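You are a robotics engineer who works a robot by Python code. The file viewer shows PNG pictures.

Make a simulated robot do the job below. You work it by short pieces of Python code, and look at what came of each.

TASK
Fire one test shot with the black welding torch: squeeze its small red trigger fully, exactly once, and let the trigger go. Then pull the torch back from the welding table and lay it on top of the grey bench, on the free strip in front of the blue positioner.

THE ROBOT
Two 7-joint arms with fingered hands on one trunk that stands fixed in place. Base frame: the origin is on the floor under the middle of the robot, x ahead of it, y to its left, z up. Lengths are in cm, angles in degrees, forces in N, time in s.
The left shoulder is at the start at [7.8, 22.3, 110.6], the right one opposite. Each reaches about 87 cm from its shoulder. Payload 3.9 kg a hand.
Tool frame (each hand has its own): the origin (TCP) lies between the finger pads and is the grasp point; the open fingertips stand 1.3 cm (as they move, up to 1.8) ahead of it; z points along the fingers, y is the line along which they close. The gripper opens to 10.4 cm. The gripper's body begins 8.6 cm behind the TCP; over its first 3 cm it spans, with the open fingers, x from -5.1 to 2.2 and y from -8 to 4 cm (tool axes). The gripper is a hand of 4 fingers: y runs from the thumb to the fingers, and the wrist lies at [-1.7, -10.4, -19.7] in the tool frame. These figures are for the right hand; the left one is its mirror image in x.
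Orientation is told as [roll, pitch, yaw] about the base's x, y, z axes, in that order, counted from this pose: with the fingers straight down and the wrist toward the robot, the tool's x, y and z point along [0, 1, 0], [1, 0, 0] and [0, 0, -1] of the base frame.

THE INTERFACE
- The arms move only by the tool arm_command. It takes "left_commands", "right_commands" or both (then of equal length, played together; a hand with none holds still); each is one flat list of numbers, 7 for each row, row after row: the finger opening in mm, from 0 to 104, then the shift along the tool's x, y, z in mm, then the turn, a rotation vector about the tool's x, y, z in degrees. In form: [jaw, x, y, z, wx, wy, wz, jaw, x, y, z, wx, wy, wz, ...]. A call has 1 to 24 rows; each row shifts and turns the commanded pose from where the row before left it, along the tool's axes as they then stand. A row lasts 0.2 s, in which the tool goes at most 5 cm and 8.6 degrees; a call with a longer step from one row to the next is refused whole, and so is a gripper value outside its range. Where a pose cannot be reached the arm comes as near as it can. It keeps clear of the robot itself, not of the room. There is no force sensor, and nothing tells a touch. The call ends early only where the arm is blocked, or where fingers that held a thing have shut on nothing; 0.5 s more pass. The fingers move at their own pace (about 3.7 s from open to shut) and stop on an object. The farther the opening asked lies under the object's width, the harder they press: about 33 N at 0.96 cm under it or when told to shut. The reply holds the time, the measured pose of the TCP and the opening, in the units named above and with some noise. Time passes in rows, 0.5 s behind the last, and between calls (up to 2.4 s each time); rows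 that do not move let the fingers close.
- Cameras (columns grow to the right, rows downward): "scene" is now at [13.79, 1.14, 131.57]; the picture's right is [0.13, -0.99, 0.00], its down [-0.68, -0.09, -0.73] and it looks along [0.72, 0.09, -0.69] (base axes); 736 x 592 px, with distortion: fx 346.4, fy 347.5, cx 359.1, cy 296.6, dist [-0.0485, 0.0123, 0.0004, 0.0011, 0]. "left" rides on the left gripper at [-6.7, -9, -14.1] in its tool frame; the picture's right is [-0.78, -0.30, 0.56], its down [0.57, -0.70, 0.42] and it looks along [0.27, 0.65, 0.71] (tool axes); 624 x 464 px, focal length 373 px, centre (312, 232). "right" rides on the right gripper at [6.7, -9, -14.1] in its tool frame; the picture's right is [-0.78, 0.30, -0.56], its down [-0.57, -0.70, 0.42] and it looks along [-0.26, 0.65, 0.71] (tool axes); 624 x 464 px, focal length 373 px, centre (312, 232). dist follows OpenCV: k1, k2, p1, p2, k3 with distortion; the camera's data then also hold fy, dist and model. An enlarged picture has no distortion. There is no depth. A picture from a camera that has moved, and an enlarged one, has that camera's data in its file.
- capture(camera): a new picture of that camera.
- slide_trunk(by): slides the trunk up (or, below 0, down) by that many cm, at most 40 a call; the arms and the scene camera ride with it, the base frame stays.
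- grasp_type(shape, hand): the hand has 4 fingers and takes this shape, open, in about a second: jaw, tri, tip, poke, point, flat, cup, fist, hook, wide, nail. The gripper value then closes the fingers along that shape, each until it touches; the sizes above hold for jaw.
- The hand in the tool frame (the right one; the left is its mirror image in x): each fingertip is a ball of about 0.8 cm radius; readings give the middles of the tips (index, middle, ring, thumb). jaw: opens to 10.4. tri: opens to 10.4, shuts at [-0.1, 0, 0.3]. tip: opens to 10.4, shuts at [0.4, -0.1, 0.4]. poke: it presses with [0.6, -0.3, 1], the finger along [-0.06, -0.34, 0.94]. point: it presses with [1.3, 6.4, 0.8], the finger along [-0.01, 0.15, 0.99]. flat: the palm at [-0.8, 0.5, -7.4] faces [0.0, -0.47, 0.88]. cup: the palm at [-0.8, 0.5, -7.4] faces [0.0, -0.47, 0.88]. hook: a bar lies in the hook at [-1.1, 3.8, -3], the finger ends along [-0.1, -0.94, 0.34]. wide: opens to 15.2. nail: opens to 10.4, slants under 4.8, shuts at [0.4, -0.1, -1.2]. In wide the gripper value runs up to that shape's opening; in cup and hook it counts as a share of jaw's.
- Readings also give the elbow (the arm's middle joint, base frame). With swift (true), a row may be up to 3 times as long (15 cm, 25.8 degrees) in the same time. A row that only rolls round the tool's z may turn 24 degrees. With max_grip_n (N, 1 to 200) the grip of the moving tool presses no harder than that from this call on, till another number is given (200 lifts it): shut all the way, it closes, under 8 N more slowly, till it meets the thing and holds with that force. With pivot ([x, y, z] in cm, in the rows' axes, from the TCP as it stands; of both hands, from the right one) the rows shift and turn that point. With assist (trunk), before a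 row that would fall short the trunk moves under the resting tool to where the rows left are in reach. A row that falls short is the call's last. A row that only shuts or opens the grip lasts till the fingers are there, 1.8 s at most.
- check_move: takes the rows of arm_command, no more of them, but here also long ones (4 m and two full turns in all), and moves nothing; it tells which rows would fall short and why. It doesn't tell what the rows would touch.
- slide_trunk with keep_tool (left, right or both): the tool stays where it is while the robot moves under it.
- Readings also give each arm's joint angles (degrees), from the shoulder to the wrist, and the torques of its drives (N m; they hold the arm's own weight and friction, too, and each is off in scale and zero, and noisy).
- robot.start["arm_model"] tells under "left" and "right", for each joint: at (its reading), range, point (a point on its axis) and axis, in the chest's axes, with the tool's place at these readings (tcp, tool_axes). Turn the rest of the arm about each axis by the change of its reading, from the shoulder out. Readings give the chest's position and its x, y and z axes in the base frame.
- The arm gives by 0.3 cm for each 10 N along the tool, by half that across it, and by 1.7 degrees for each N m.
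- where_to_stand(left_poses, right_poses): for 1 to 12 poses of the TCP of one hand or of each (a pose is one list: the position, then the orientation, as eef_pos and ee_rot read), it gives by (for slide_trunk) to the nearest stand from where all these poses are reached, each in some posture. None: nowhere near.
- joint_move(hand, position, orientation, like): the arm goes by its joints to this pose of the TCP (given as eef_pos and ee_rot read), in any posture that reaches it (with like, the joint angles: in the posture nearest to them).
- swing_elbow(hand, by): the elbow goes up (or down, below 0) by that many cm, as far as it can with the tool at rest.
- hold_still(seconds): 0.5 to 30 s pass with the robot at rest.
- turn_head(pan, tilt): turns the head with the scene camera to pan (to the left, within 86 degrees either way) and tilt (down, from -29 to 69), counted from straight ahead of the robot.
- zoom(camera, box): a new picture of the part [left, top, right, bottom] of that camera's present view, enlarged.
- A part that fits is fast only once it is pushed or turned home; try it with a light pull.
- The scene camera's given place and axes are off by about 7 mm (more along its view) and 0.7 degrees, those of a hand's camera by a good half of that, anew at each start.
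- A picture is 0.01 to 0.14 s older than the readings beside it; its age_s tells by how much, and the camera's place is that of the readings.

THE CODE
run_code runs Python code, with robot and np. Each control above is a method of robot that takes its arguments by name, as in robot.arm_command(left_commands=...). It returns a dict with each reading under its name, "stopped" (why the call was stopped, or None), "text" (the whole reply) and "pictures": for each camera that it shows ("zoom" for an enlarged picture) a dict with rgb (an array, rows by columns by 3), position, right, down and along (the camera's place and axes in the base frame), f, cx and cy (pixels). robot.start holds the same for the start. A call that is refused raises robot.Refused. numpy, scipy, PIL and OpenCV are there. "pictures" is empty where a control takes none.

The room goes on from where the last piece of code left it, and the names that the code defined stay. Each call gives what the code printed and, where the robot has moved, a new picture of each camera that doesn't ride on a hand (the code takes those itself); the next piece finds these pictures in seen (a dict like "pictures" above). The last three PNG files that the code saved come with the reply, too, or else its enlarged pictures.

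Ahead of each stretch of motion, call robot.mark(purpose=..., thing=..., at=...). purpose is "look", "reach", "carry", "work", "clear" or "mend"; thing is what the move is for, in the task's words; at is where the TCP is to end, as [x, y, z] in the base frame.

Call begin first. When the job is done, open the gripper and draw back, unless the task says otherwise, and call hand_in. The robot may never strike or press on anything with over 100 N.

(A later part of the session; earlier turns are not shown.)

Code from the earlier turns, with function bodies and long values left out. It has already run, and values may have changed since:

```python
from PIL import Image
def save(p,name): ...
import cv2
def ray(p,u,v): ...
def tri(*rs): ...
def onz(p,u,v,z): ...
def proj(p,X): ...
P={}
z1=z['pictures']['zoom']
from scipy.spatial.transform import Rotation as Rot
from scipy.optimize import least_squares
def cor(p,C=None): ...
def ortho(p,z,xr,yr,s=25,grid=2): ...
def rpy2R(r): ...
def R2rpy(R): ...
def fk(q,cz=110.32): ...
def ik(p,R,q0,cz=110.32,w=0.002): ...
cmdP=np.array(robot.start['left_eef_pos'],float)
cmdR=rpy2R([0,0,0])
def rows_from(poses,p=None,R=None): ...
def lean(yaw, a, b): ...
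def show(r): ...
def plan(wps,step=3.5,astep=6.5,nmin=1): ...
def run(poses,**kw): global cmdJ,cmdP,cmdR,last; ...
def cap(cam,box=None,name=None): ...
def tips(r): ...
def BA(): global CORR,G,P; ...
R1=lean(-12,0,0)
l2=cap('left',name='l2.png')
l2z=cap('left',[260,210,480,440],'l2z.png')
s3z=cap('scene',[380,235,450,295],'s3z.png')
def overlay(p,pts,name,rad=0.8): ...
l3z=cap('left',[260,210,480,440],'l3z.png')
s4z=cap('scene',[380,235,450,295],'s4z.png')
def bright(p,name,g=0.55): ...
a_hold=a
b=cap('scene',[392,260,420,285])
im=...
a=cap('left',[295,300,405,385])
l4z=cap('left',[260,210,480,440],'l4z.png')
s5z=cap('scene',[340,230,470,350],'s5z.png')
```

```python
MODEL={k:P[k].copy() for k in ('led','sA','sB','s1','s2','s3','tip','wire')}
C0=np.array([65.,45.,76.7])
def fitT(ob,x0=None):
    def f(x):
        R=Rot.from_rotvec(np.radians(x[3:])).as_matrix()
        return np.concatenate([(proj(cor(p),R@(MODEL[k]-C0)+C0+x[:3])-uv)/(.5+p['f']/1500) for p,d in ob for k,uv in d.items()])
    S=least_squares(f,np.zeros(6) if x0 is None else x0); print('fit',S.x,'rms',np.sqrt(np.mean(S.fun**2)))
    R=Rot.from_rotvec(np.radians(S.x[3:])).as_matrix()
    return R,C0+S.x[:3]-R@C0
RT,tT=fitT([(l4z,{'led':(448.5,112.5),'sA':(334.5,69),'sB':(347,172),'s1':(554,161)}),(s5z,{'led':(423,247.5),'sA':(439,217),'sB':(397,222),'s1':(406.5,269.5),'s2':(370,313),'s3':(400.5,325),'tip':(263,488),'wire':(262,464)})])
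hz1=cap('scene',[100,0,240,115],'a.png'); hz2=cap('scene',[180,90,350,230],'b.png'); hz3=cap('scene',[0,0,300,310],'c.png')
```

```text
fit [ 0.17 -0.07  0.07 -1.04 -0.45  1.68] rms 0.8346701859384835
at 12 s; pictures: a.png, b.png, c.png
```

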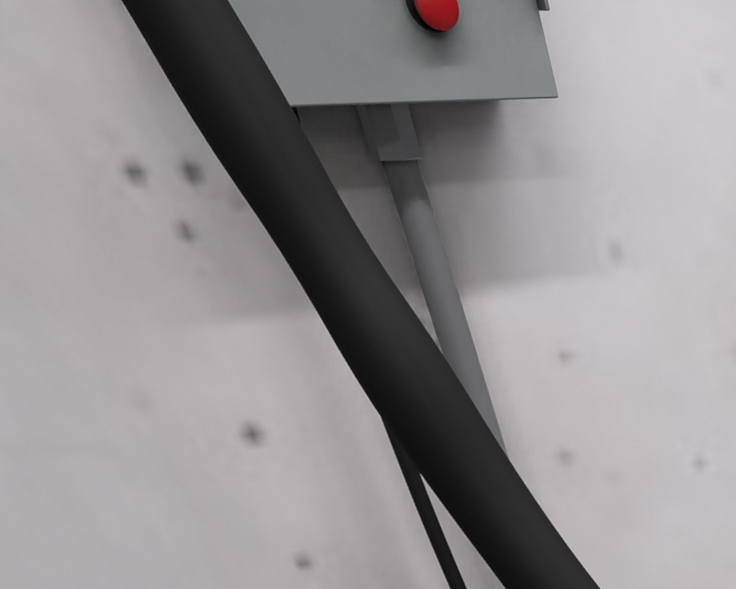

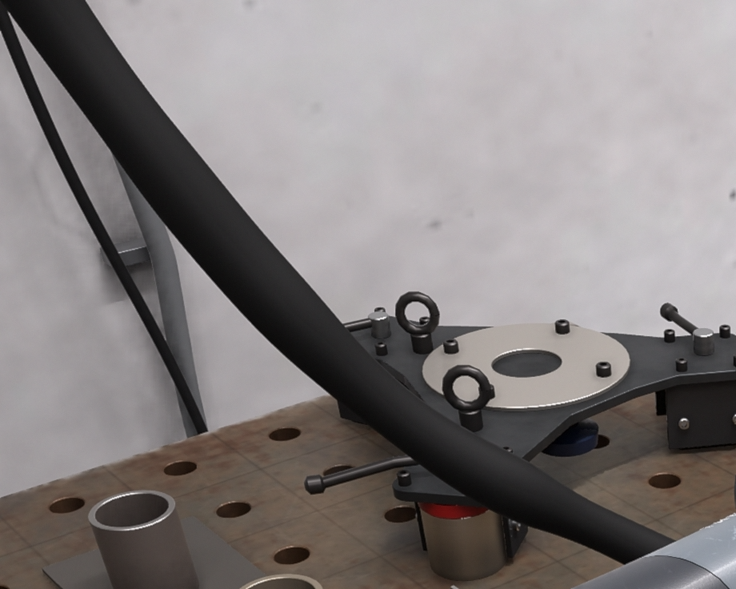

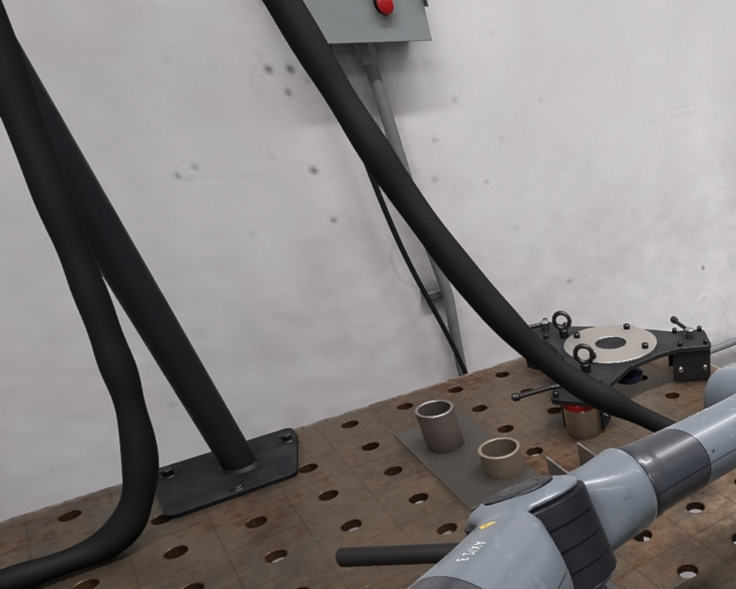

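```python
def tube(p,a1,a2,b,D=3.6):
    q=cor(p); o,d1=ray(q,*a1); _,d2=ray(q,*a2); _,d3=ray(q,*b)
    n=np.cross(d1,d2); n/=np.linalg.norm(n); ang=abs(np.arcsin(n@d3)); m=d3-0.5*n*(n@d3); m/=np.linalg.norm(m)
    return o+m*D/ang
print(tube(z1,(250,68),(280,122),(335,70)),'ref near (75,59,76.7)')
print(tube(hz1,(122,0),(188,110),(245,25)))
print(tube(hz1,(300,288),(380,415),(400,290)))
print(tube(hz1,(440,500),(506,588),(530,492)))
print(tube(hz2,(150,210),(230,305),(232,215)))
print(tube(hz2,(340,402),(420,464),(410,392)))
print(tube(hz2,(500,513),(600,553),(575,490)))
print('post',onz(cor(hz3),238,462,75.5))
```

```text
[71.37 56.88 79.89] ref near (75,59,76.7)
[ 36.11  97.96 130.04]
[ 38.73  97.2  121.33]
[ 41.41  95.58 113.33]
[ 45.76  94.68 102.81]
[55.96 94.95 88.28]
[64.03 86.53 80.85]
post [ 11.95 123.22  75.5 ]
at 12 s; pictures: none, as the robot has not moved
```

```python
pg=np.array([63.65,44.3,77.0]); Rg=lean(-78.5,5,7.5)
robot.mark(purpose='clear',thing='small red trigger of the black welding torch',at=[68.6,51.3,82.5])
run(plan([(58,[68.75,51.4,80],R1),(60,[68.5,51.2,82.5],R1)],step=2.5))
robot.mark(purpose='reach',thing='black welding torch',at=list(map(float,pg)))
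r=robot.grasp_type(shape='jaw',hand='left'); show(r); cmdJ=104.
ps=plan([(80,[65.5,47.0,83],lean(-50,3,5)),(64,pg+[0,0,4.0],Rg),(62,pg,Rg)],step=1.8,astep=7.5)
c=robot.check_move(left_commands=rows_from(ps)); print(len(ps),c['text'])
```

```text
{'stopped': None, 'time_s': 13.2, 'left_eef_pos': [68.36, 51.23, 82.47], 'left_ee_rot': [0.4, 0.0, -12.1], 'left_gripper_width': 6.22, 'left_fingertips': [[-0.99, 3.6, 0.46], [1.04, -0.25, -4.57], [2.92, -0.7, -5.38], [0.03, -3.9, 0.33]], 'left_joint angles': [41.2, 60.4, -26.0, 60.2, 76.0, -57.9, -17.3], 'left_joint torques': [13.45, 16.81, 5.22, 2.97, -0.9, 0.59, -0.06], 'left_elbow': [24.78, 44.62, 102.35], 'chest position': [0.04, 0.1, 110.31]}
cmd [68.5 51.2 82.5] [  0.   0. -12.] 5
{'stopped': None, 'time_s': 14.1, 'left_eef_pos': [68.37, 51.25, 82.44], 'left_ee_rot': [0.4, 0.0, -12.1], 'left_gripper_width': 9.32, 'left_fingertips': [[-1.17, 5.93, 0.27], [1.13, 5.32, 0.47], [3.35, 5.24, 0.2], [-0.02, -6.02, 0.1]], 'left_joint angles': [41.3, 60.3, -26.0, 60.1, 76.1, -57.9, -17.5], 'left_joint torques': [13.17, 17.45, 5.29, 3.68, -1.0, 0.75, -0.03], 'left_elbow': [25.04, 44.66, 102.37], 'chest position': [0.06, 0.1, 110.31]}
14 every row is in reach
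left fingertips at the last pose, as now bent (base frame): [[63.7, 38.3, 75.9], [65.9, 38.9, 76.0], [68.2, 39.4, 76.5], [62.4, 50.1, 77.8]]
at 14 s; pictures: scene
```

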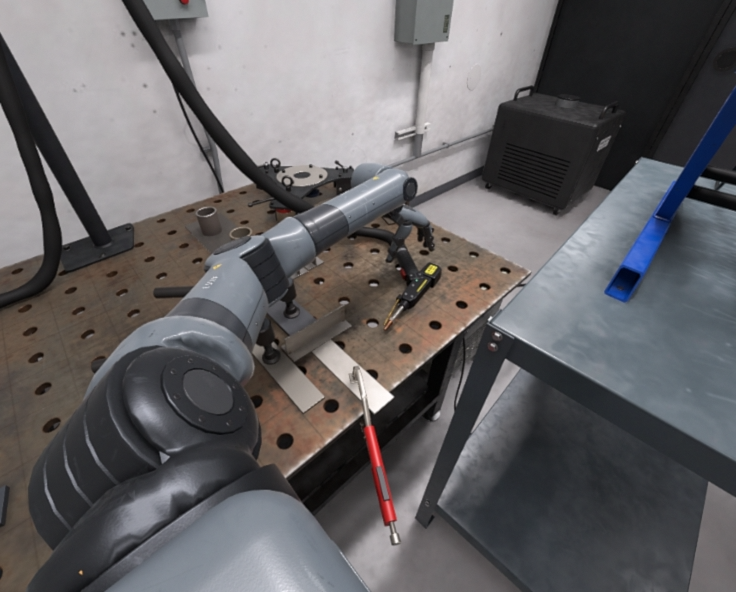

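```python
run(ps)
l5=cap('left',name='l5.png'); s6z=cap('scene',[360,240,470,340]); bright(s6z,'s6z.png',0.7)
print(tips(last))
```

```text
{'stopped': None, 'time_s': 19.6, 'left_eef_pos': [63.61, 44.3, 77.06], 'left_ee_rot': [5.0, 7.4, -77.7], 'left_gripper_width': 6.52, 'left_fingertips': [[-1.02, 3.87, 0.45], [1.02, 3.93, 0.46], [3.26, 3.87, -0.03], [0.03, -4.01, 0.27]], 'left_joint angles': [48.5, 52.4, -29.7, 48.4, 90.9, -82.8, -86.2], 'left_joint torques': [14.4, 15.01, 4.12, 3.83, -0.37, 0.19, -0.02], 'left_elbow': [28.41, 40.95, 102.07], 'chest position': [0.05, 0.11, 110.32]}
cmd [63.65 44.3  77.  ] [  5.04   7.47 -77.84] 14
[[63.46 40.41 76.03]
 [65.46 40.76 76.19]
 [67.61 41.2  76.87]
 [62.81 48.23 77.31]]
at 20 s; pictures: scene, l5.png, s6z.png
```

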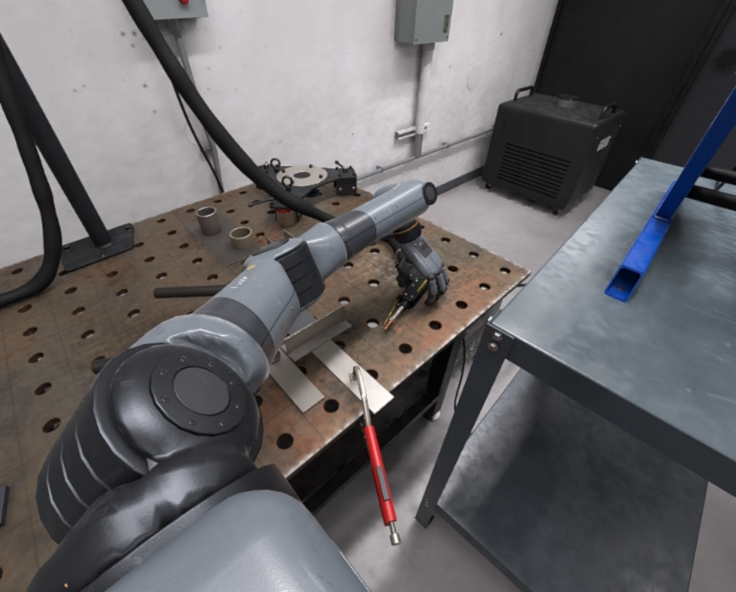

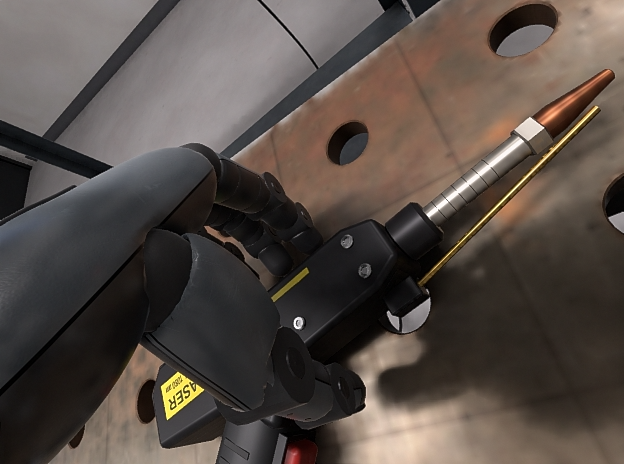

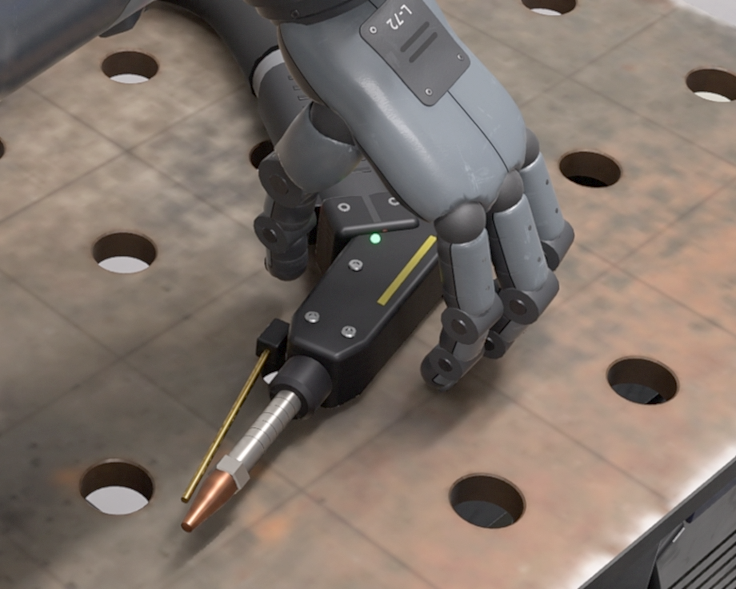

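```python
p=cmdP+[0,0,-0.2]
run([(50,p,cmdR),(0,p,cmdR)],max_grip_n=40)
l6=cap('left'); bright(l6,'l6.png',0.7); s7z=cap('scene',[360,240,470,340]); bright(s7z,'s7z.png',0.7)
print(tips(last)); grip0=last
```

```text
{'stopped': None, 'time_s': 21.9, 'left_eef_pos': [63.73, 44.09, 76.87], 'left_ee_rot': [5.1, 7.2, -77.8], 'left_gripper_width': 2.51, 'left_fingertips': [[-0.94, 2.22, 0.38], [1.1, 2.12, 0.45], [3.12, 2.01, 0.09], [0.0, -2.5, 0.3]], 'left_joint angles': [48.4, 52.3, -29.6, 48.2, 91.0, -82.7, -86.4], 'left_joint torques': [13.58, 16.81, 3.72, 2.23, -1.2, -0.24, -0.03], 'left_elbow': [28.85, 41.29, 101.7], 'chest position': [0.08, 0.07, 110.32]}
cmd [63.65 44.3  76.8 ] [  5.04   7.47 -77.84] 2
[[63.3  41.8  76.13]
 [65.28 42.32 76.26]
 [67.2  42.78 76.8 ]
 [63.22 46.56 76.89]]
at 22 s; pictures: scene, l6.png, s7z.png
```

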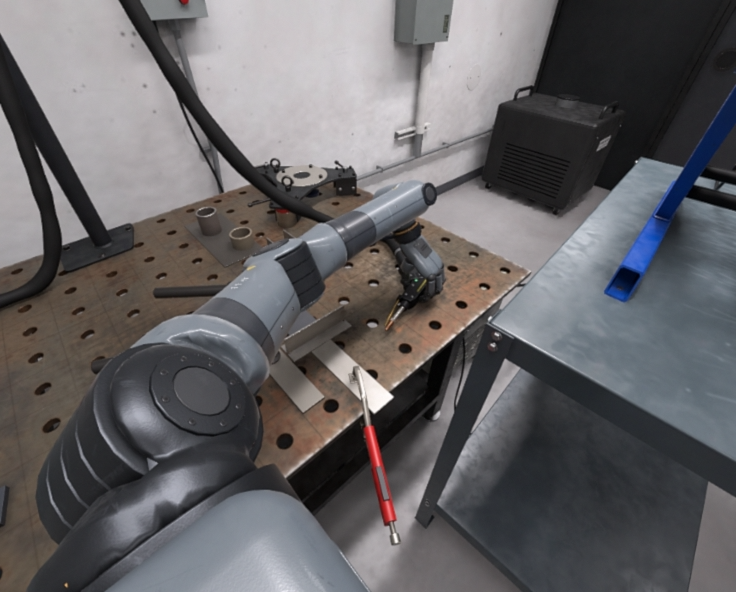

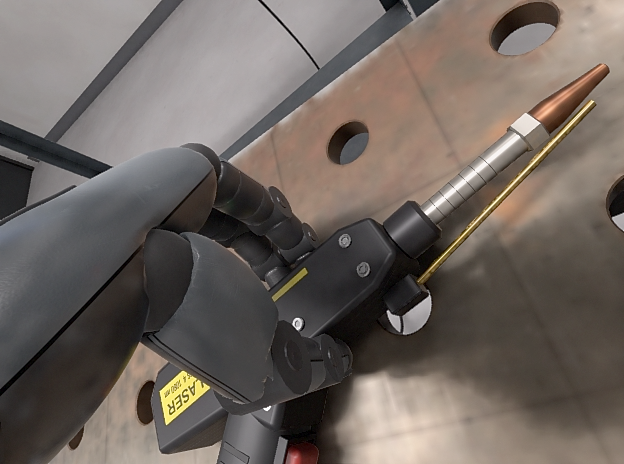

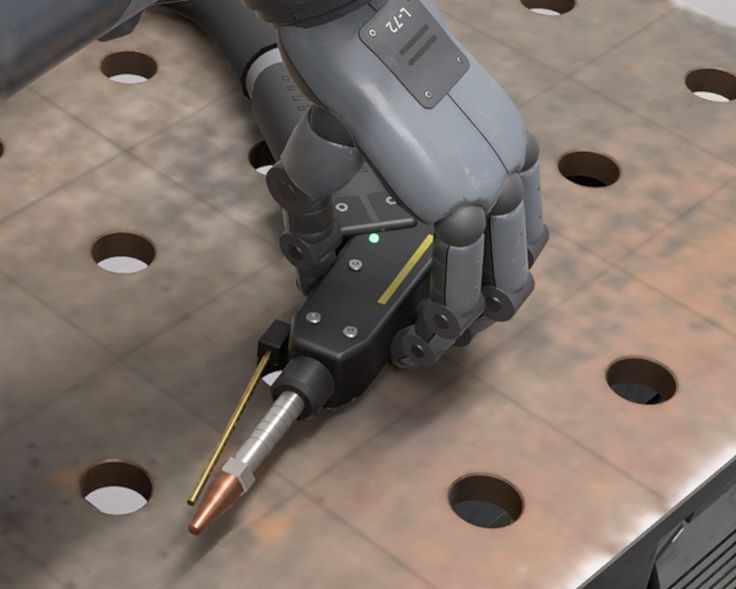

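```python
robot.mark(purpose='carry',thing='black welding torch',at=[59.5,-1.5,97.2])
run(plan([(0,cmdP+[-0.3,0,4.5],cmdR)],step=1.3))
l7=cap('left'); bright(l7,'l7.png',0.7); s8z=cap('scene',[350,210,480,330]); bright(s8z,'s8z.png',0.7)
print(tips(last))
```

```text
{'stopped': None, 'time_s': 24.3, 'left_eef_pos': [63.31, 44.34, 81.42], 'left_ee_rot': [4.9, 7.4, -77.7], 'left_gripper_width': 2.38, 'left_fingertips': [[-0.96, 2.09, 0.36], [1.1, 2.12, 0.45], [3.15, 1.94, -0.05], [-0.02, -2.66, 0.31]], 'left_joint angles': [48.0, 56.4, -27.5, 55.4, 91.7, -86.2, -81.1], 'left_joint torques': [17.42, 18.49, 6.39, 4.92, -0.28, 0.4, -0.16], 'left_elbow': [27.7, 42.62, 103.35], 'chest position': [0.17, 0.08, 110.44]}
cmd [63.35 44.3  81.3 ] [  5.04   7.47 -77.84] 6
[[62.83 42.17 80.71]
 [64.86 42.57 80.8 ]
 [66.79 43.09 81.49]
 [62.75 46.96 81.45]]
at 24 s; pictures: scene, l7.png, s8z.png
```

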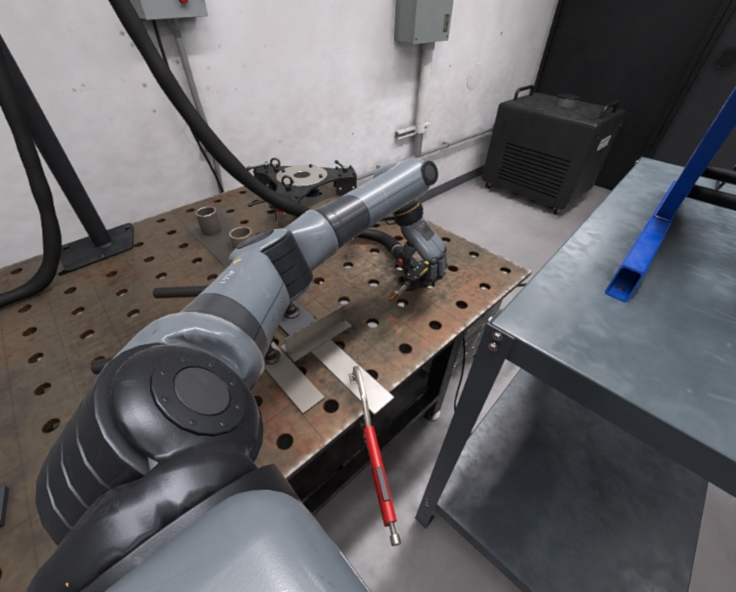

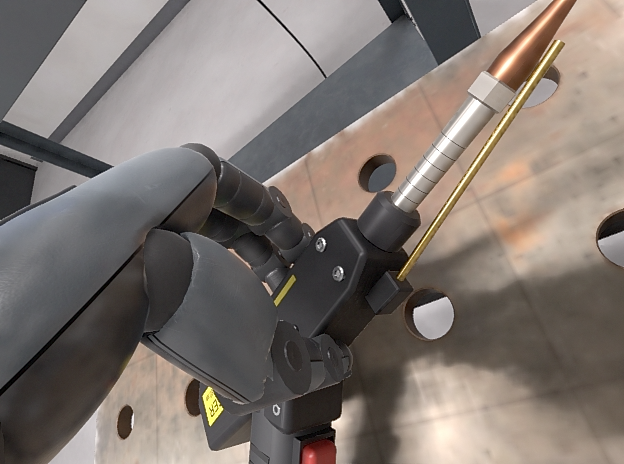

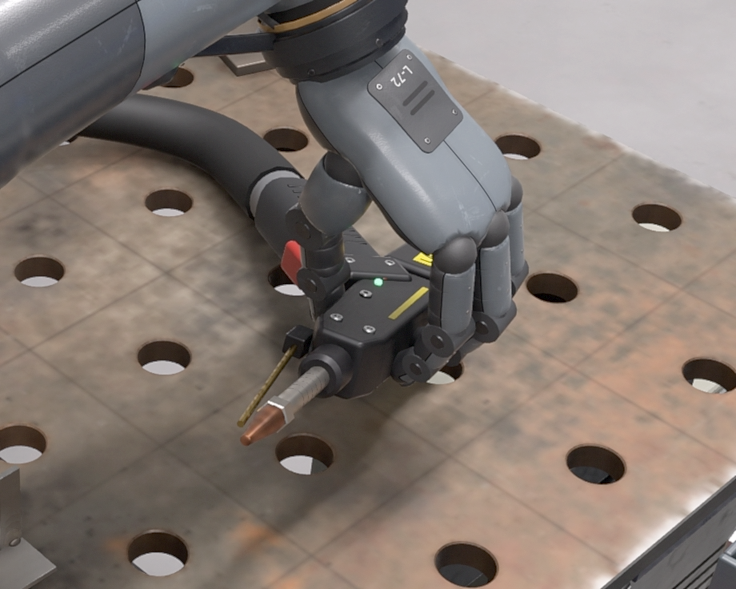

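```python
lift0=last
RT2,tT2=fitT([(l7,{'s2':(338,273.5),'s3':(320.5,244),'wire':(559,43),'sB':(276.5,409)}),(s8z,{'led':(378,282),'sA':(389.5,263),'sB':(350.5,260.5),'s1':(366,294),'s2':(336.5,317),'s3':(369.5,329.5),'tip':(245,440),'wire':(240,424)})])
for n,X in {'handle end':[73,56.3,76.7],'box rear bottom':[73.7,46.5,74.9],'com':[66.9,46.5,76.7]}.items(): print(n,RT2@X+tT2)
print('tips in torch frame',(tips(last)-tT2)@RT2)
def jac(q,pt):
    p0,R0,_=fk(q); J=[]
    loc=R0.T@(pt-p0)
    for i in range(7):
        q2=np.array(q,float); q2[i]+=0.01; p,R,_=fk(q2)
        J.append(np.r_[(p+R@loc-pt)/100,Rot.from_matrix(R@R0.T).as_rotvec()]/np.radians(0.01))
    return np.array(J)
J=jac(last['left_joint angles'],np.array(last['left_eef_pos'])); print(J)
for base in ([14.4,15.01,4.12,3.83,-0.37,0.19,-0.02],grip0['left_joint torques']):
    d=np.array(last['left_joint torques'])-base; print(d,d/J[:,2])
cap('scene',[330,200,450,310],'a.png')
```

```text
fit [-0.16  0.35  3.89 -1.6  17.01  5.36] rms 0.7691157353261717
handle end [71.37 57.3  78.09]
box rear bottom [72.45 47.53 76.3 ]
com [66.5  47.01 80.01]
tips in torch frame [[62.78 42.03 76.1 ]
 [64.71 42.23 76.79]
 [66.4  42.55 78.03]
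 [62.89 46.79 76.98]]
[[ 0.36 -0.17  0.54 -0.   -0.96 -0.3 ]
 [-0.09  0.59  0.27  0.67 -0.22  0.71]
 [ 0.16 -0.    0.29 -0.58 -0.76  0.31]
 [ 0.11 -0.29  0.16  0.11 -0.44 -0.89]
 [ 0.01 -0.24  0.02 -0.99 -0.04 -0.1 ]
 [ 0.22  0.    0.02 -0.02 -0.88  0.47]
 [-0.03 -0.02  0.01 -0.17  0.47  0.87]]
[ 3.02  3.48  2.27  1.09  0.09  0.21 -0.14] [  5.62  12.96   7.91   6.8    3.99  13.19 -25.65]
[ 3.84  1.68  2.67  2.69  0.92  0.64 -0.13] [  7.14   6.26   9.3   16.78  40.75  40.19 -23.82]
at 24 s; pictures: a.png
```

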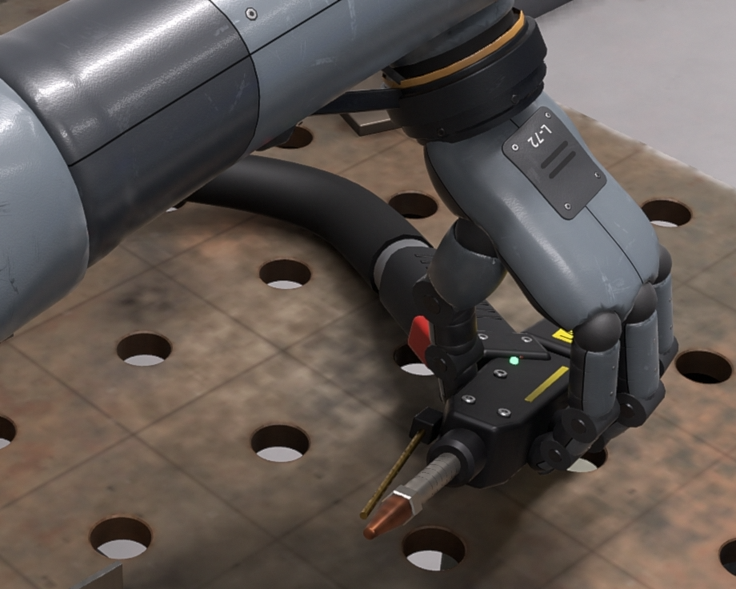

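```python
robot.mark(purpose='mend',thing='black welding torch',at=[63.35,44.3,76.8])
ps=plan([(0,[63.35,44.3,76.8],cmdR)],step=1.3)
run(ps+[(60,ps[-1][1],ps[-1][2])])
l8=cap('left'); bright(l8,'l8.png',0.7); s9z=cap('scene',[360,230,480,340]); bright(s9z,'s9z.png',0.7)
print(tips(last))
```

```text
{'stopped': None, 'time_s': 27.7, 'left_eef_pos': [63.23, 44.26, 76.97], 'left_ee_rot': [4.9, 7.5, -77.8], 'left_gripper_width': 5.95, 'left_fingertips': [[-1.02, 3.82, 0.37], [1.08, 3.84, 0.37], [3.35, 3.77, -0.06], [0.01, -3.86, 0.28]], 'left_joint angles': [46.9, 52.9, -28.4, 50.6, 90.1, -83.0, -85.2], 'left_joint torques': [14.15, 14.67, 4.2, 3.21, -0.41, 0.17, -0.08], 'left_elbow': [28.18, 41.35, 101.48], 'chest position': [0.03, 0.04, 110.54]}
cmd [63.35 44.3  76.8 ] [  5.04   7.47 -77.84] 7
[[63.06 40.41 76.02]
 [65.11 40.81 76.19]
 [67.29 41.27 76.82]
 [62.45 48.04 77.2 ]]
at 28 s; pictures: scene, l8.png, s9z.png
```

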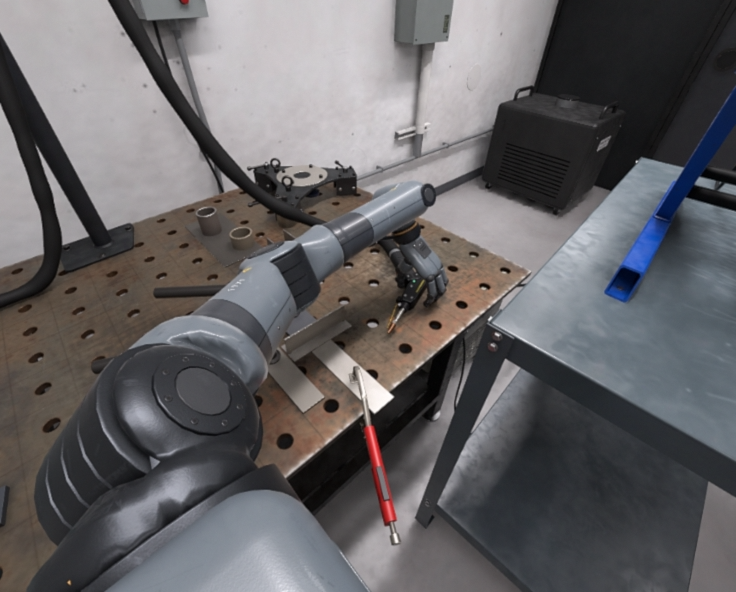

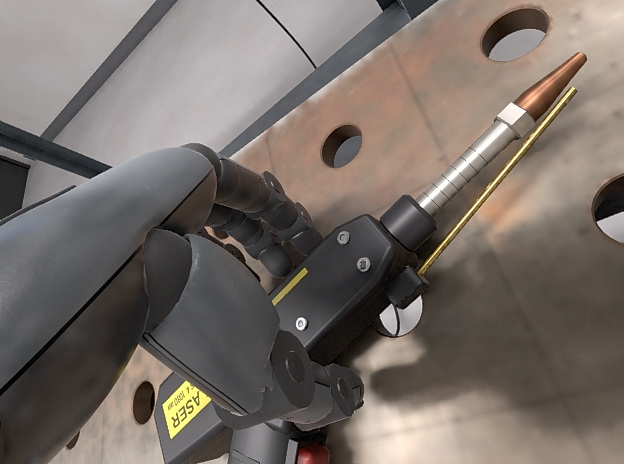

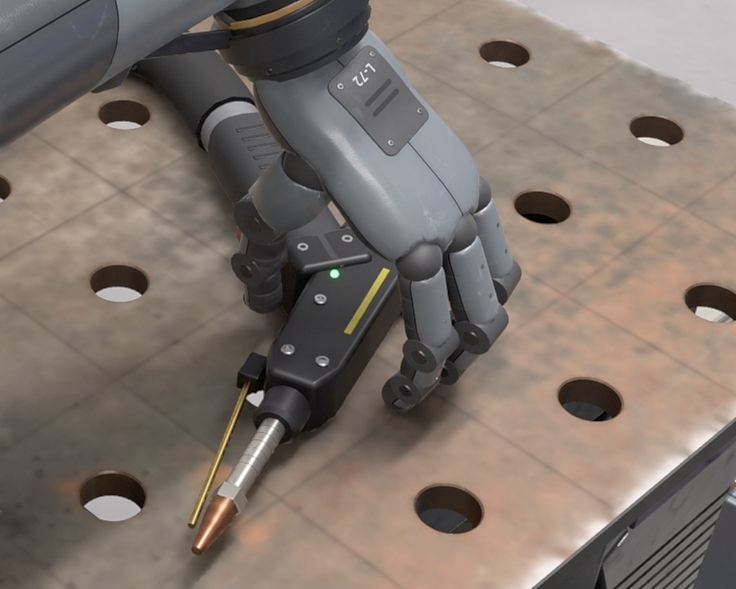

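```python
RT,tT=fitT([(l8,{'s2':(363,264),'s3':(343,237.5),'s1':(301.5,323.5),'wire':(574,90),'tip':(582,57)}),(s9z,{'led':(334.5,273.5),'sA':(347,238.5),'sB':(303,246.5),'s1':(320.5,299),'s2':(288,349.5),'s3':(322,361),'tip':(197,551),'wire':(191,526)})])
from scipy.optimize import linprog
def feas(cons,loads,mu,cl):
    # cons: (point, inward normal, max force along the closing line)
    cols=[];Aub=[];bub=[];K=12
    for ci,(p,n,fm) in enumerate(cons):
        n=np.array(n,float);n/=np.linalg.norm(n);t1=np.cross(n,[0,0,1.]);t1/=np.linalg.norm(t1);t2=np.cross(n,t1)
        row=np.zeros(K*len(cons))
        for k in range(K):
            f=n+mu*(np.cos(2*np.pi*k/K)*t1+np.sin(2*np.pi*k/K)*t2); cols.append(np.r_[f,np.cross(p,f)]); row[ci*K+k]=max(abs(f@cl),0.7*np.linalg.norm(f))
        Aub.append(row);bub.append(fm)
    w=sum(np.r_[f,np.cross(p,f)] for p,f in loads)
    return linprog(np.zeros(len(cols)),A_ub=Aub,b_ub=bub,A_eq=np.array(cols).T,b_eq=-w).status==0
def minmu(*a):
    for mu in np.arange(0.1,2.5,0.05):
        if feas(a[0],a[1],mu,a[2]): return round(mu,2)
    return 9
h=np.array([.558,.83,0]); m=np.array([.83,-.558,0]); Z=np.array([0,0,1.])
def hp(s,mm,z): return s*h+(29.05+mm)*m+(76.7+z)*Z
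def loads(H): return [(np.array([66.9,46.5,76.7]),np.array([0,0,-7.])),(hp(96,-1,0),np.array([0,0,-H]))]
b=np.array([-.2,.98,0])
body=[(np.array([62.7,42.5,76.1]),b,13),(np.array([64.7,42.85,76.25]),b,11),(np.array([66.7,43.2,76.8]),b,7),(np.array([63,46.2,76.9]),-b,33)]
Hs=(0,.7,1.5,2.5,4)
print('body',[minmu(body,loads(H),b) for H in Hs])
tp=np.array([[-0.95,2.2,0.4],[1.1,2.2,0.45],[3.15,2.2,0.05],[0,-2.5,0.3]])
for a,s in [(0,82.3),(10,82.55),(18,82.8),(24,82.95),(30,83.1)]:
    ds=tp[:,0]*np.cos(np.radians(a))+tp[:,2]*np.sin(np.radians(a)); dz=tp[:,0]*np.sin(np.radians(a))-tp[:,2]*np.cos(np.radians(a))
    ds+=s-ds[3]; dz+=-0.7-dz[0]; cons=[]
    for i in range(4):
        sg=np.sign(tp[i,1]); th=np.arcsin(dz[i]/2.45); cons.append((hp(ds[i],sg*1.7*np.cos(th),1.65*np.sin(th)),-(sg*m*np.cos(th)+Z*np.sin(th)),[13,11,7,33][i]))
    print(a,dz,[minmu(cons,loads(H),m) for H in Hs])
```

```text
fit [-0.56  0.37 -0.04  2.79  1.09  7.85] rms 1.3124717817359695
body [np.float64(0.75), np.float64(1.0), 9, 9, 9]
0 [-0.7  -0.75 -0.35 -0.6 ] [np.float64(1.35), np.float64(0.95), np.float64(0.65), np.float64(0.35), np.float64(0.3)]
10 [-0.7  -0.39  0.36 -0.44] [np.float64(1.25), np.float64(0.75), np.float64(0.5), np.float64(0.25), np.float64(0.35)]
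18 [-0.7  -0.11  0.9  -0.31] [np.float64(1.45), np.float64(0.7), np.float64(0.45), np.float64(0.25), np.float64(0.4)]
24 [-0.7   0.09  1.29 -0.22] [np.float64(2.2), np.float64(0.75), np.float64(0.45), np.float64(0.25), np.float64(0.45)]
30 [-0.7   0.28  1.65 -0.14] [9, np.float64(0.8), np.float64(0.45), np.float64(0.3), np.float64(0.45)]
at 28 s; pictures: none, as the robot has not moved
```

```python
ph=RT@hp(82.65,0.17,0)+tT; ph[2]=76.5; yawh=np.degrees(np.arctan2(*(RT@m)[[1,0]])); Rh=lean(yawh,15,0); print(ph,yawh)
robot.mark(purpose='reach',thing='black welding torch',at=list(map(float,ph)))
ps=plan([(60,cmdP+[0,0,4.0],cmdR),(60,[66.5,49,83],lean(-52,10,4)),(60,ph+[0,0,4.5],Rh)],step=2.2,astep=7.5)
c=robot.check_move(left_commands=rows_from(ps+[(60,ph,Rh)])); print(len(ps),c['text'])
if 'every row is in reach' in c['text']:
    run(ps); l9=cap('left'); bright(l9,'l9.png',0.7); s10z=cap('scene',[360,230,480,340]); bright(s10z,'s10z.png',0.7); print(tips(last))
```

```text
[68.77 53.33 76.5 ] -26.021598789801377
12 every row is in reach
left fingertips at the last pose, as now bent (base frame): [[71.8, 50.8, 75.9], [72.7, 52.7, 76.5], [73.6, 54.5, 77.4], [65.3, 55.1, 76.3]]
{'stopped': None, 'time_s': 30.6, 'left_eef_pos': [68.73, 53.26, 81.16], 'left_ee_rot': [15.2, -0.3, -25.9], 'left_gripper_width': 5.95, 'left_fingertips': [[-1.02, 3.82, 0.37], [1.08, 3.84, 0.37], [3.35, 3.77, -0.06], [0.01, -3.86, 0.28]], 'left_joint angles': [38.2, 61.3, -27.2, 62.8, 74.1, -51.6, -34.7], 'left_joint torques': [12.75, 18.64, 5.44, 3.05, -1.17, 0.8, -0.02], 'left_elbow': [23.8, 44.84, 101.82], 'chest position': [-0.06, -0.02, 110.36]}
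cmd [68.77 53.33 81.  ] [ 15.     0.   -26.02] 12
[[71.78 50.79 80.56]
 [72.68 52.61 81.11]
 [73.52 54.51 82.12]
 [65.3  55.02 80.87]]
at 31 s; pictures: scene, l9.png, s10z.png
```

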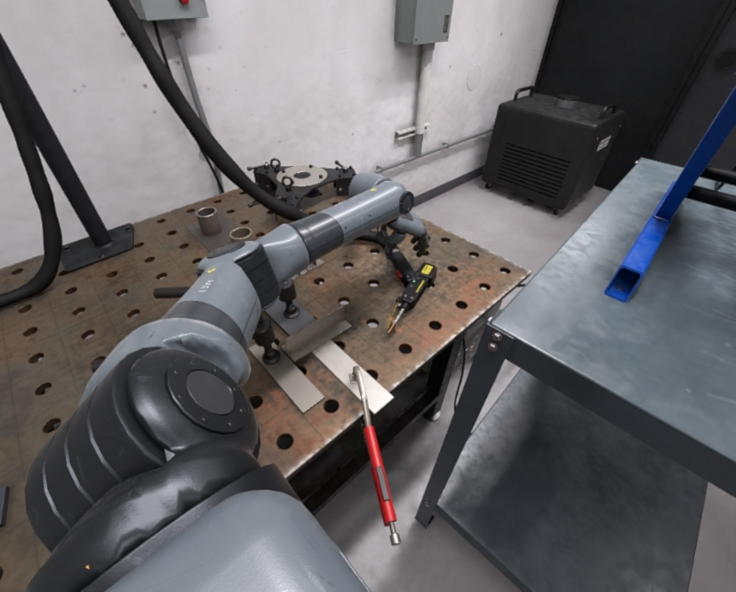

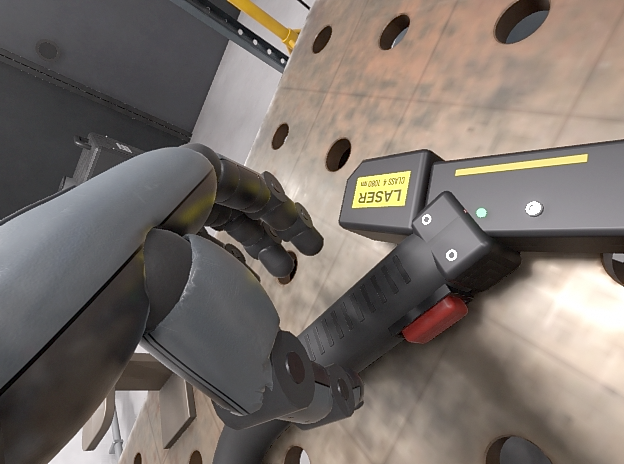

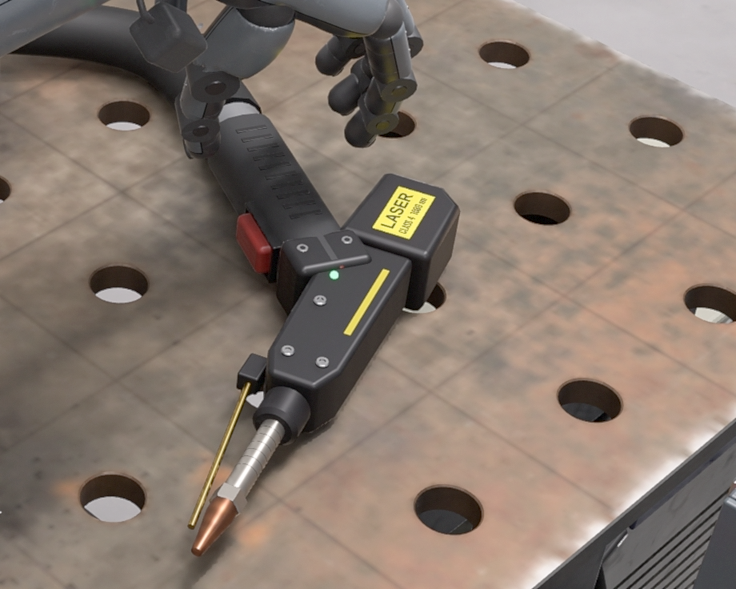

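```python
RT,tT=fitT([(l9,{'led':(481.5,212.5),'sA':(426.5,219.5),'sB':(451.5,255),'s1':(534,208.5)}),(s10z,{'led':(334,274.5),'sA':(346.5,239.5),'sB':(302.5,247.5),'s1':(320,300),'s2':(287.5,350.5),'s3':(322,362),'tip':(197,552),'wire':(191,527)})])
def totool(X,pos,rot): return (X-np.array(pos))@rpy2R(rot)
A=([68.99,51.31,77.05],[0.2,0.1,-11.7])
for n,r1,r2 in [('idx DIP face open',ray(cor(l2z),183,18),ray(cor(s3z),483,293)),('idx PIP face open',ray(cor(l2),275,187),ray(cor(s3z),503,215)),('idx DIP face grip',ray(cor(l3z),193,45),ray(cor(s4z),447,305)),('th DIP face open',ray(cor(l2z),258,360),ray(cor(s3z),192,355)),('th DIP face grip',ray(cor(l3z),243,318),ray(cor(s4z),217,346))]:
    X,e=tri(r1,r2); print(n,totool(X,*A),e)
print('box corner',onz(cor(l9),349,176,78.5),onz(cor(l9),340,222,78.3))
Image.fromarray(ortho(l9,78.4,(60,78),(42,60),45,1)).save('o3.png')
```

```text
fit [-0.24  0.27 -0.   -0.18 -0.81  7.45] rms 0.8024186921170329
idx DIP face open [-1.98  4.22 -0.69] 0.012124764532678151
idx PIP face open [-2.31  4.17 -3.53] 0.08184797435003913
idx DIP face grip [-1.88  3.11 -0.68] 0.02698921335361857
th DIP face open [-1.08 -4.51 -1.42] 0.041112606810649086
th DIP face grip [-0.98 -3.73 -1.35] 0.006599152378941159
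box corner [73.42 46.55 78.5 ] [72.64 49.22 78.3 ]
at 31 s; pictures: o3.png
```

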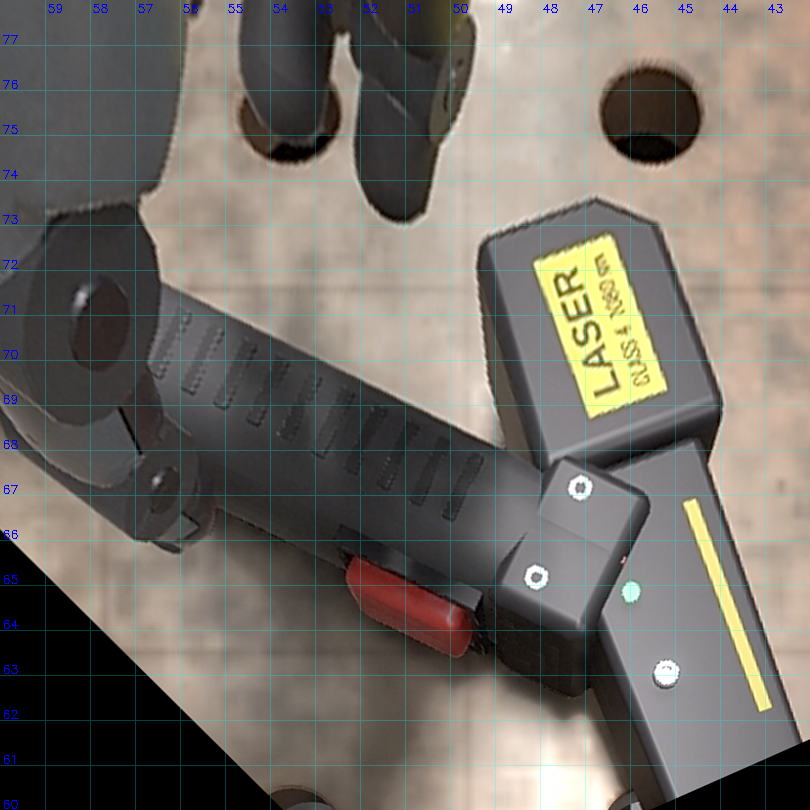

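```python
def hw(s,mm,z):
    p=RT@hp(s,mm,0)+tT; p[2]=z; return p
yawh=np.degrees(np.arctan2(*(RT@m)[[1,0]])); Rh=lean(yawh,11,0)
run(plan([(50,hw(83.2,-0.1,80.0),Rh),(50,hw(83.2,-0.1,76.42),Rh)],step=1.2))
l10=cap('left'); bright(l10,'l10.png',0.7); s11z=cap('scene',[375,235,450,300]); bright(s11z,'s11z.png',0.7); print(tips(last))
def insm(X):
    Y=(X-tT)@RT; return np.c_[Y@h,Y@m-29.05,Y[:,2]-76.7]
print(insm(tips(last)))
```

```text
{'stopped': None, 'time_s': 32.2, 'left_eef_pos': [69.09, 53.73, 76.61], 'left_ee_rot': [11.1, 0.1, -26.4], 'left_gripper_width': 4.98, 'left_fingertips': [[-0.96, 3.26, 0.41], [1.1, 3.32, 0.31], [3.09, 3.3, 0.01], [0.02, -3.29, 0.21]], 'left_joint angles': [43.8, 54.2, -27.3, 46.3, 79.1, -52.2, -46.5], 'left_joint torques': [13.93, 16.88, 4.06, 3.87, -0.81, 0.7, -0.03], 'left_elbow': [26.96, 42.45, 101.37], 'chest position': [-0.08, -0.01, 110.36]}
cmd [69.14 53.81 76.42] [ 11.     0.   -26.47] 7
[[71.63 51.51 76.02]
 [72.57 53.27 76.51]
 [73.4  54.98 77.19]
 [66.17 55.25 76.41]]
[[82.27  3.15 -0.76]
 [84.27  3.21 -0.28]
 [86.17  3.2   0.39]
 [83.18 -3.4  -0.28]]
at 32 s; pictures: scene, l10.png, s11z.png
```

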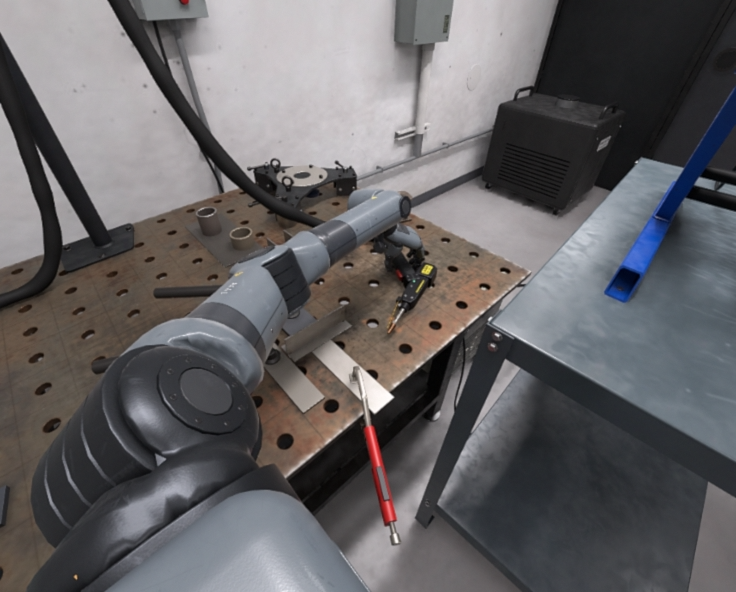

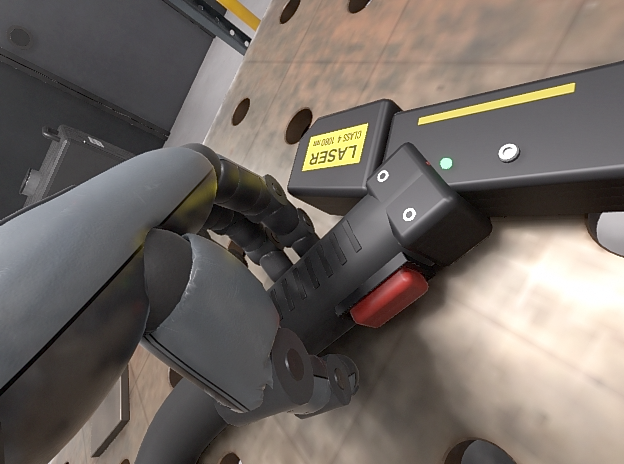

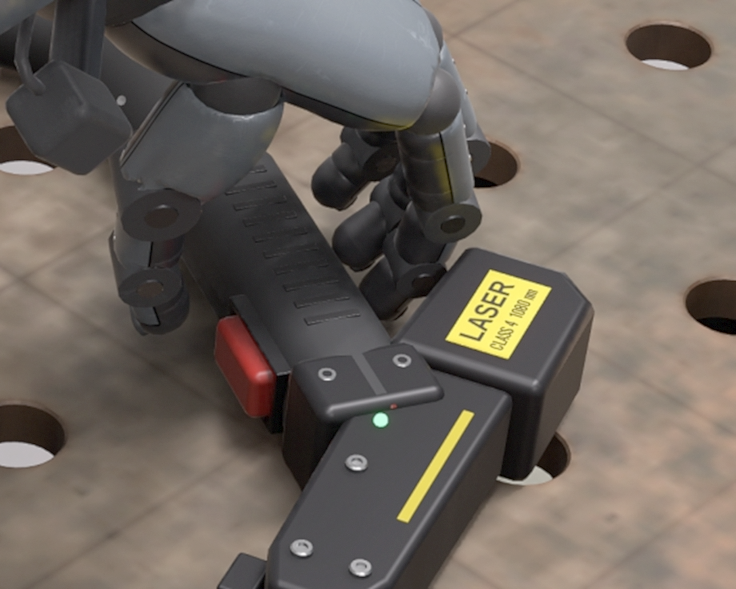

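```python
a=tri(ray(cor(l10),341,380),ray(cor(s11z),150,288)); b_=tri(ray(cor(l10),337,316),ray(cor(s11z),230,298))
S_=insm(np.array([a[0],b_[0]])); print(S_,a[1],b_[1])
if S_[0,0]-S_[1,0]>0.7:
    p=hw(82.62,0.1,76.38)
    run([(42,p,Rh),(42,p+[0,0,-0.01],Rh),(0,p+[0,0,-0.01],Rh)],max_grip_n=40)
    l11=cap('left'); bright(l11,'l11.png',0.7); s12z=cap('scene',[375,235,450,300]); bright(s12z,'s12z.png',0.7); print(insm(tips(last)))
```

```text
[[82.25 -4.21  0.88]
 [81.3  -2.06  0.85]] 0.0127434774153051 0.11422695308941709
{'stopped': None, 'time_s': 33.6, 'left_eef_pos': [68.86, 53.25, 76.46], 'left_ee_rot': [11.1, 0.1, -26.4], 'left_gripper_width': 2.99, 'left_fingertips': [[-0.89, 2.31, 0.27], [1.06, 2.36, 0.25], [3.17, 2.54, -0.05], [-0.03, -2.06, 0.28]], 'left_joint angles': [42.1, 54.9, -27.3, 49.5, 78.4, -51.9, -44.2], 'left_joint torques': [14.55, 14.81, 4.26, 4.38, -0.37, 0.82, 0.0], 'left_elbow': [26.17, 42.75, 100.62], 'chest position': [-0.09, -0.0, 110.36]}
cmd [69.06 53.2  76.37] [ 11.     0.   -26.47] 3
[[81.77  2.2  -0.75]
 [83.69  2.26 -0.36]
 [85.7   2.45  0.33]
 [82.62 -2.16 -0.53]]
at 34 s; pictures: scene, l11.png, s12z.png
```

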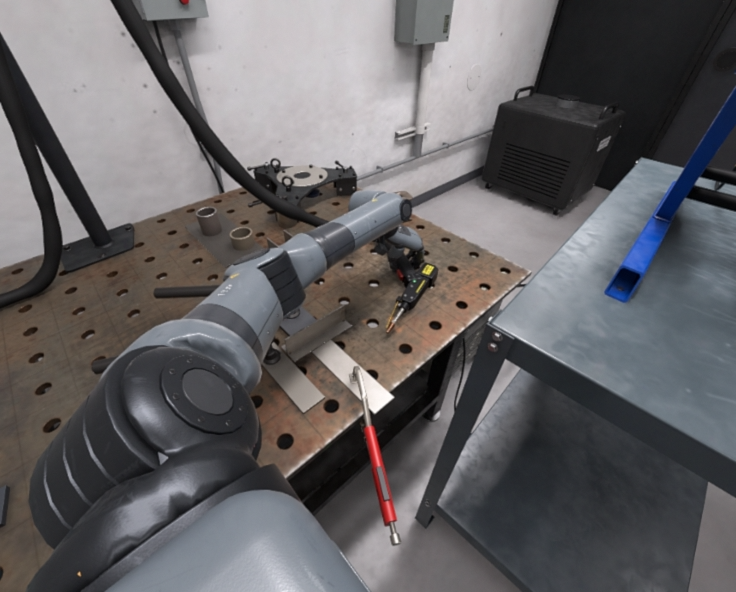

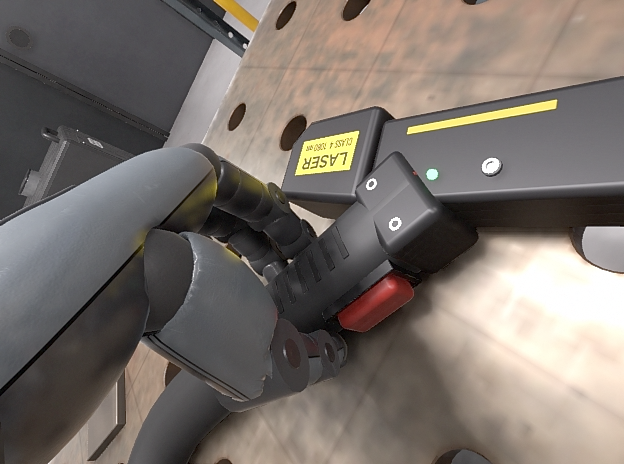

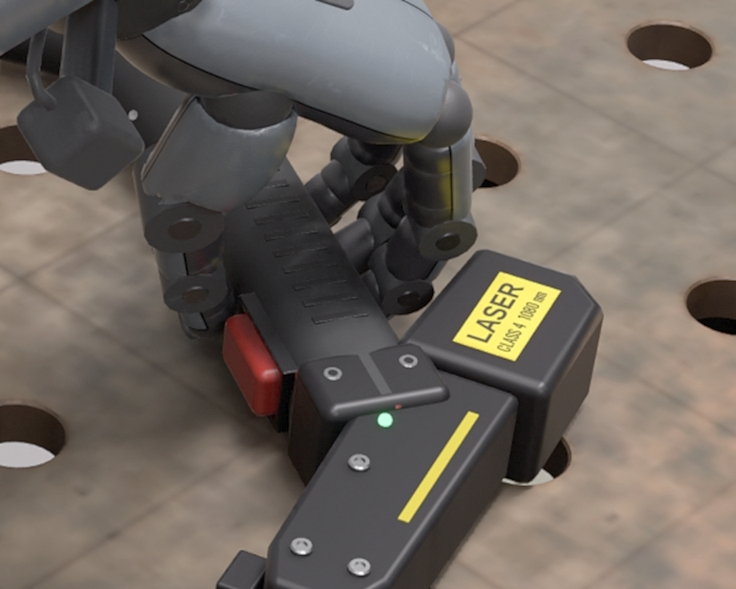

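```python
grip1=last
robot.mark(purpose='carry',thing='black welding torch',at=[57.5,8,96.8])
run(plan([(0,cmdP+[-0.8,-0.3,5.5],cmdR)],step=1.3))
l12=cap('left'); bright(l12,'l12.png',0.7); s13z=cap('scene',[350,215,470,345]); bright(s13z,'s13z.png',0.7); print(tips(last))
```

```text
{'stopped': None, 'time_s': 36.1, 'left_eef_pos': [68.15, 52.79, 81.9], 'left_ee_rot': [11.4, 0.1, -26.5], 'left_gripper_width': 2.87, 'left_fingertips': [[-0.94, 2.41, 0.26], [1.06, 2.36, 0.25], [3.25, 2.41, -0.07], [-0.03, -2.06, 0.28]], 'left_joint angles': [39.3, 61.1, -25.0, 61.6, 77.0, -56.3, -36.0], 'left_joint torques': [16.51, 22.39, 7.82, 5.2, -1.15, 1.37, 0.12], 'left_elbow': [23.89, 44.94, 102.23], 'chest position': [0.14, 0.16, 110.38]}
cmd [68.26 52.9  81.87] [ 11.     0.   -26.47] 7
[[69.92 50.94 81.46]
 [70.75 52.71 81.86]
 [71.72 54.55 82.61]
 [66.32 53.73 81.62]]
at 36 s; pictures: scene, l12.png, s13z.png
```

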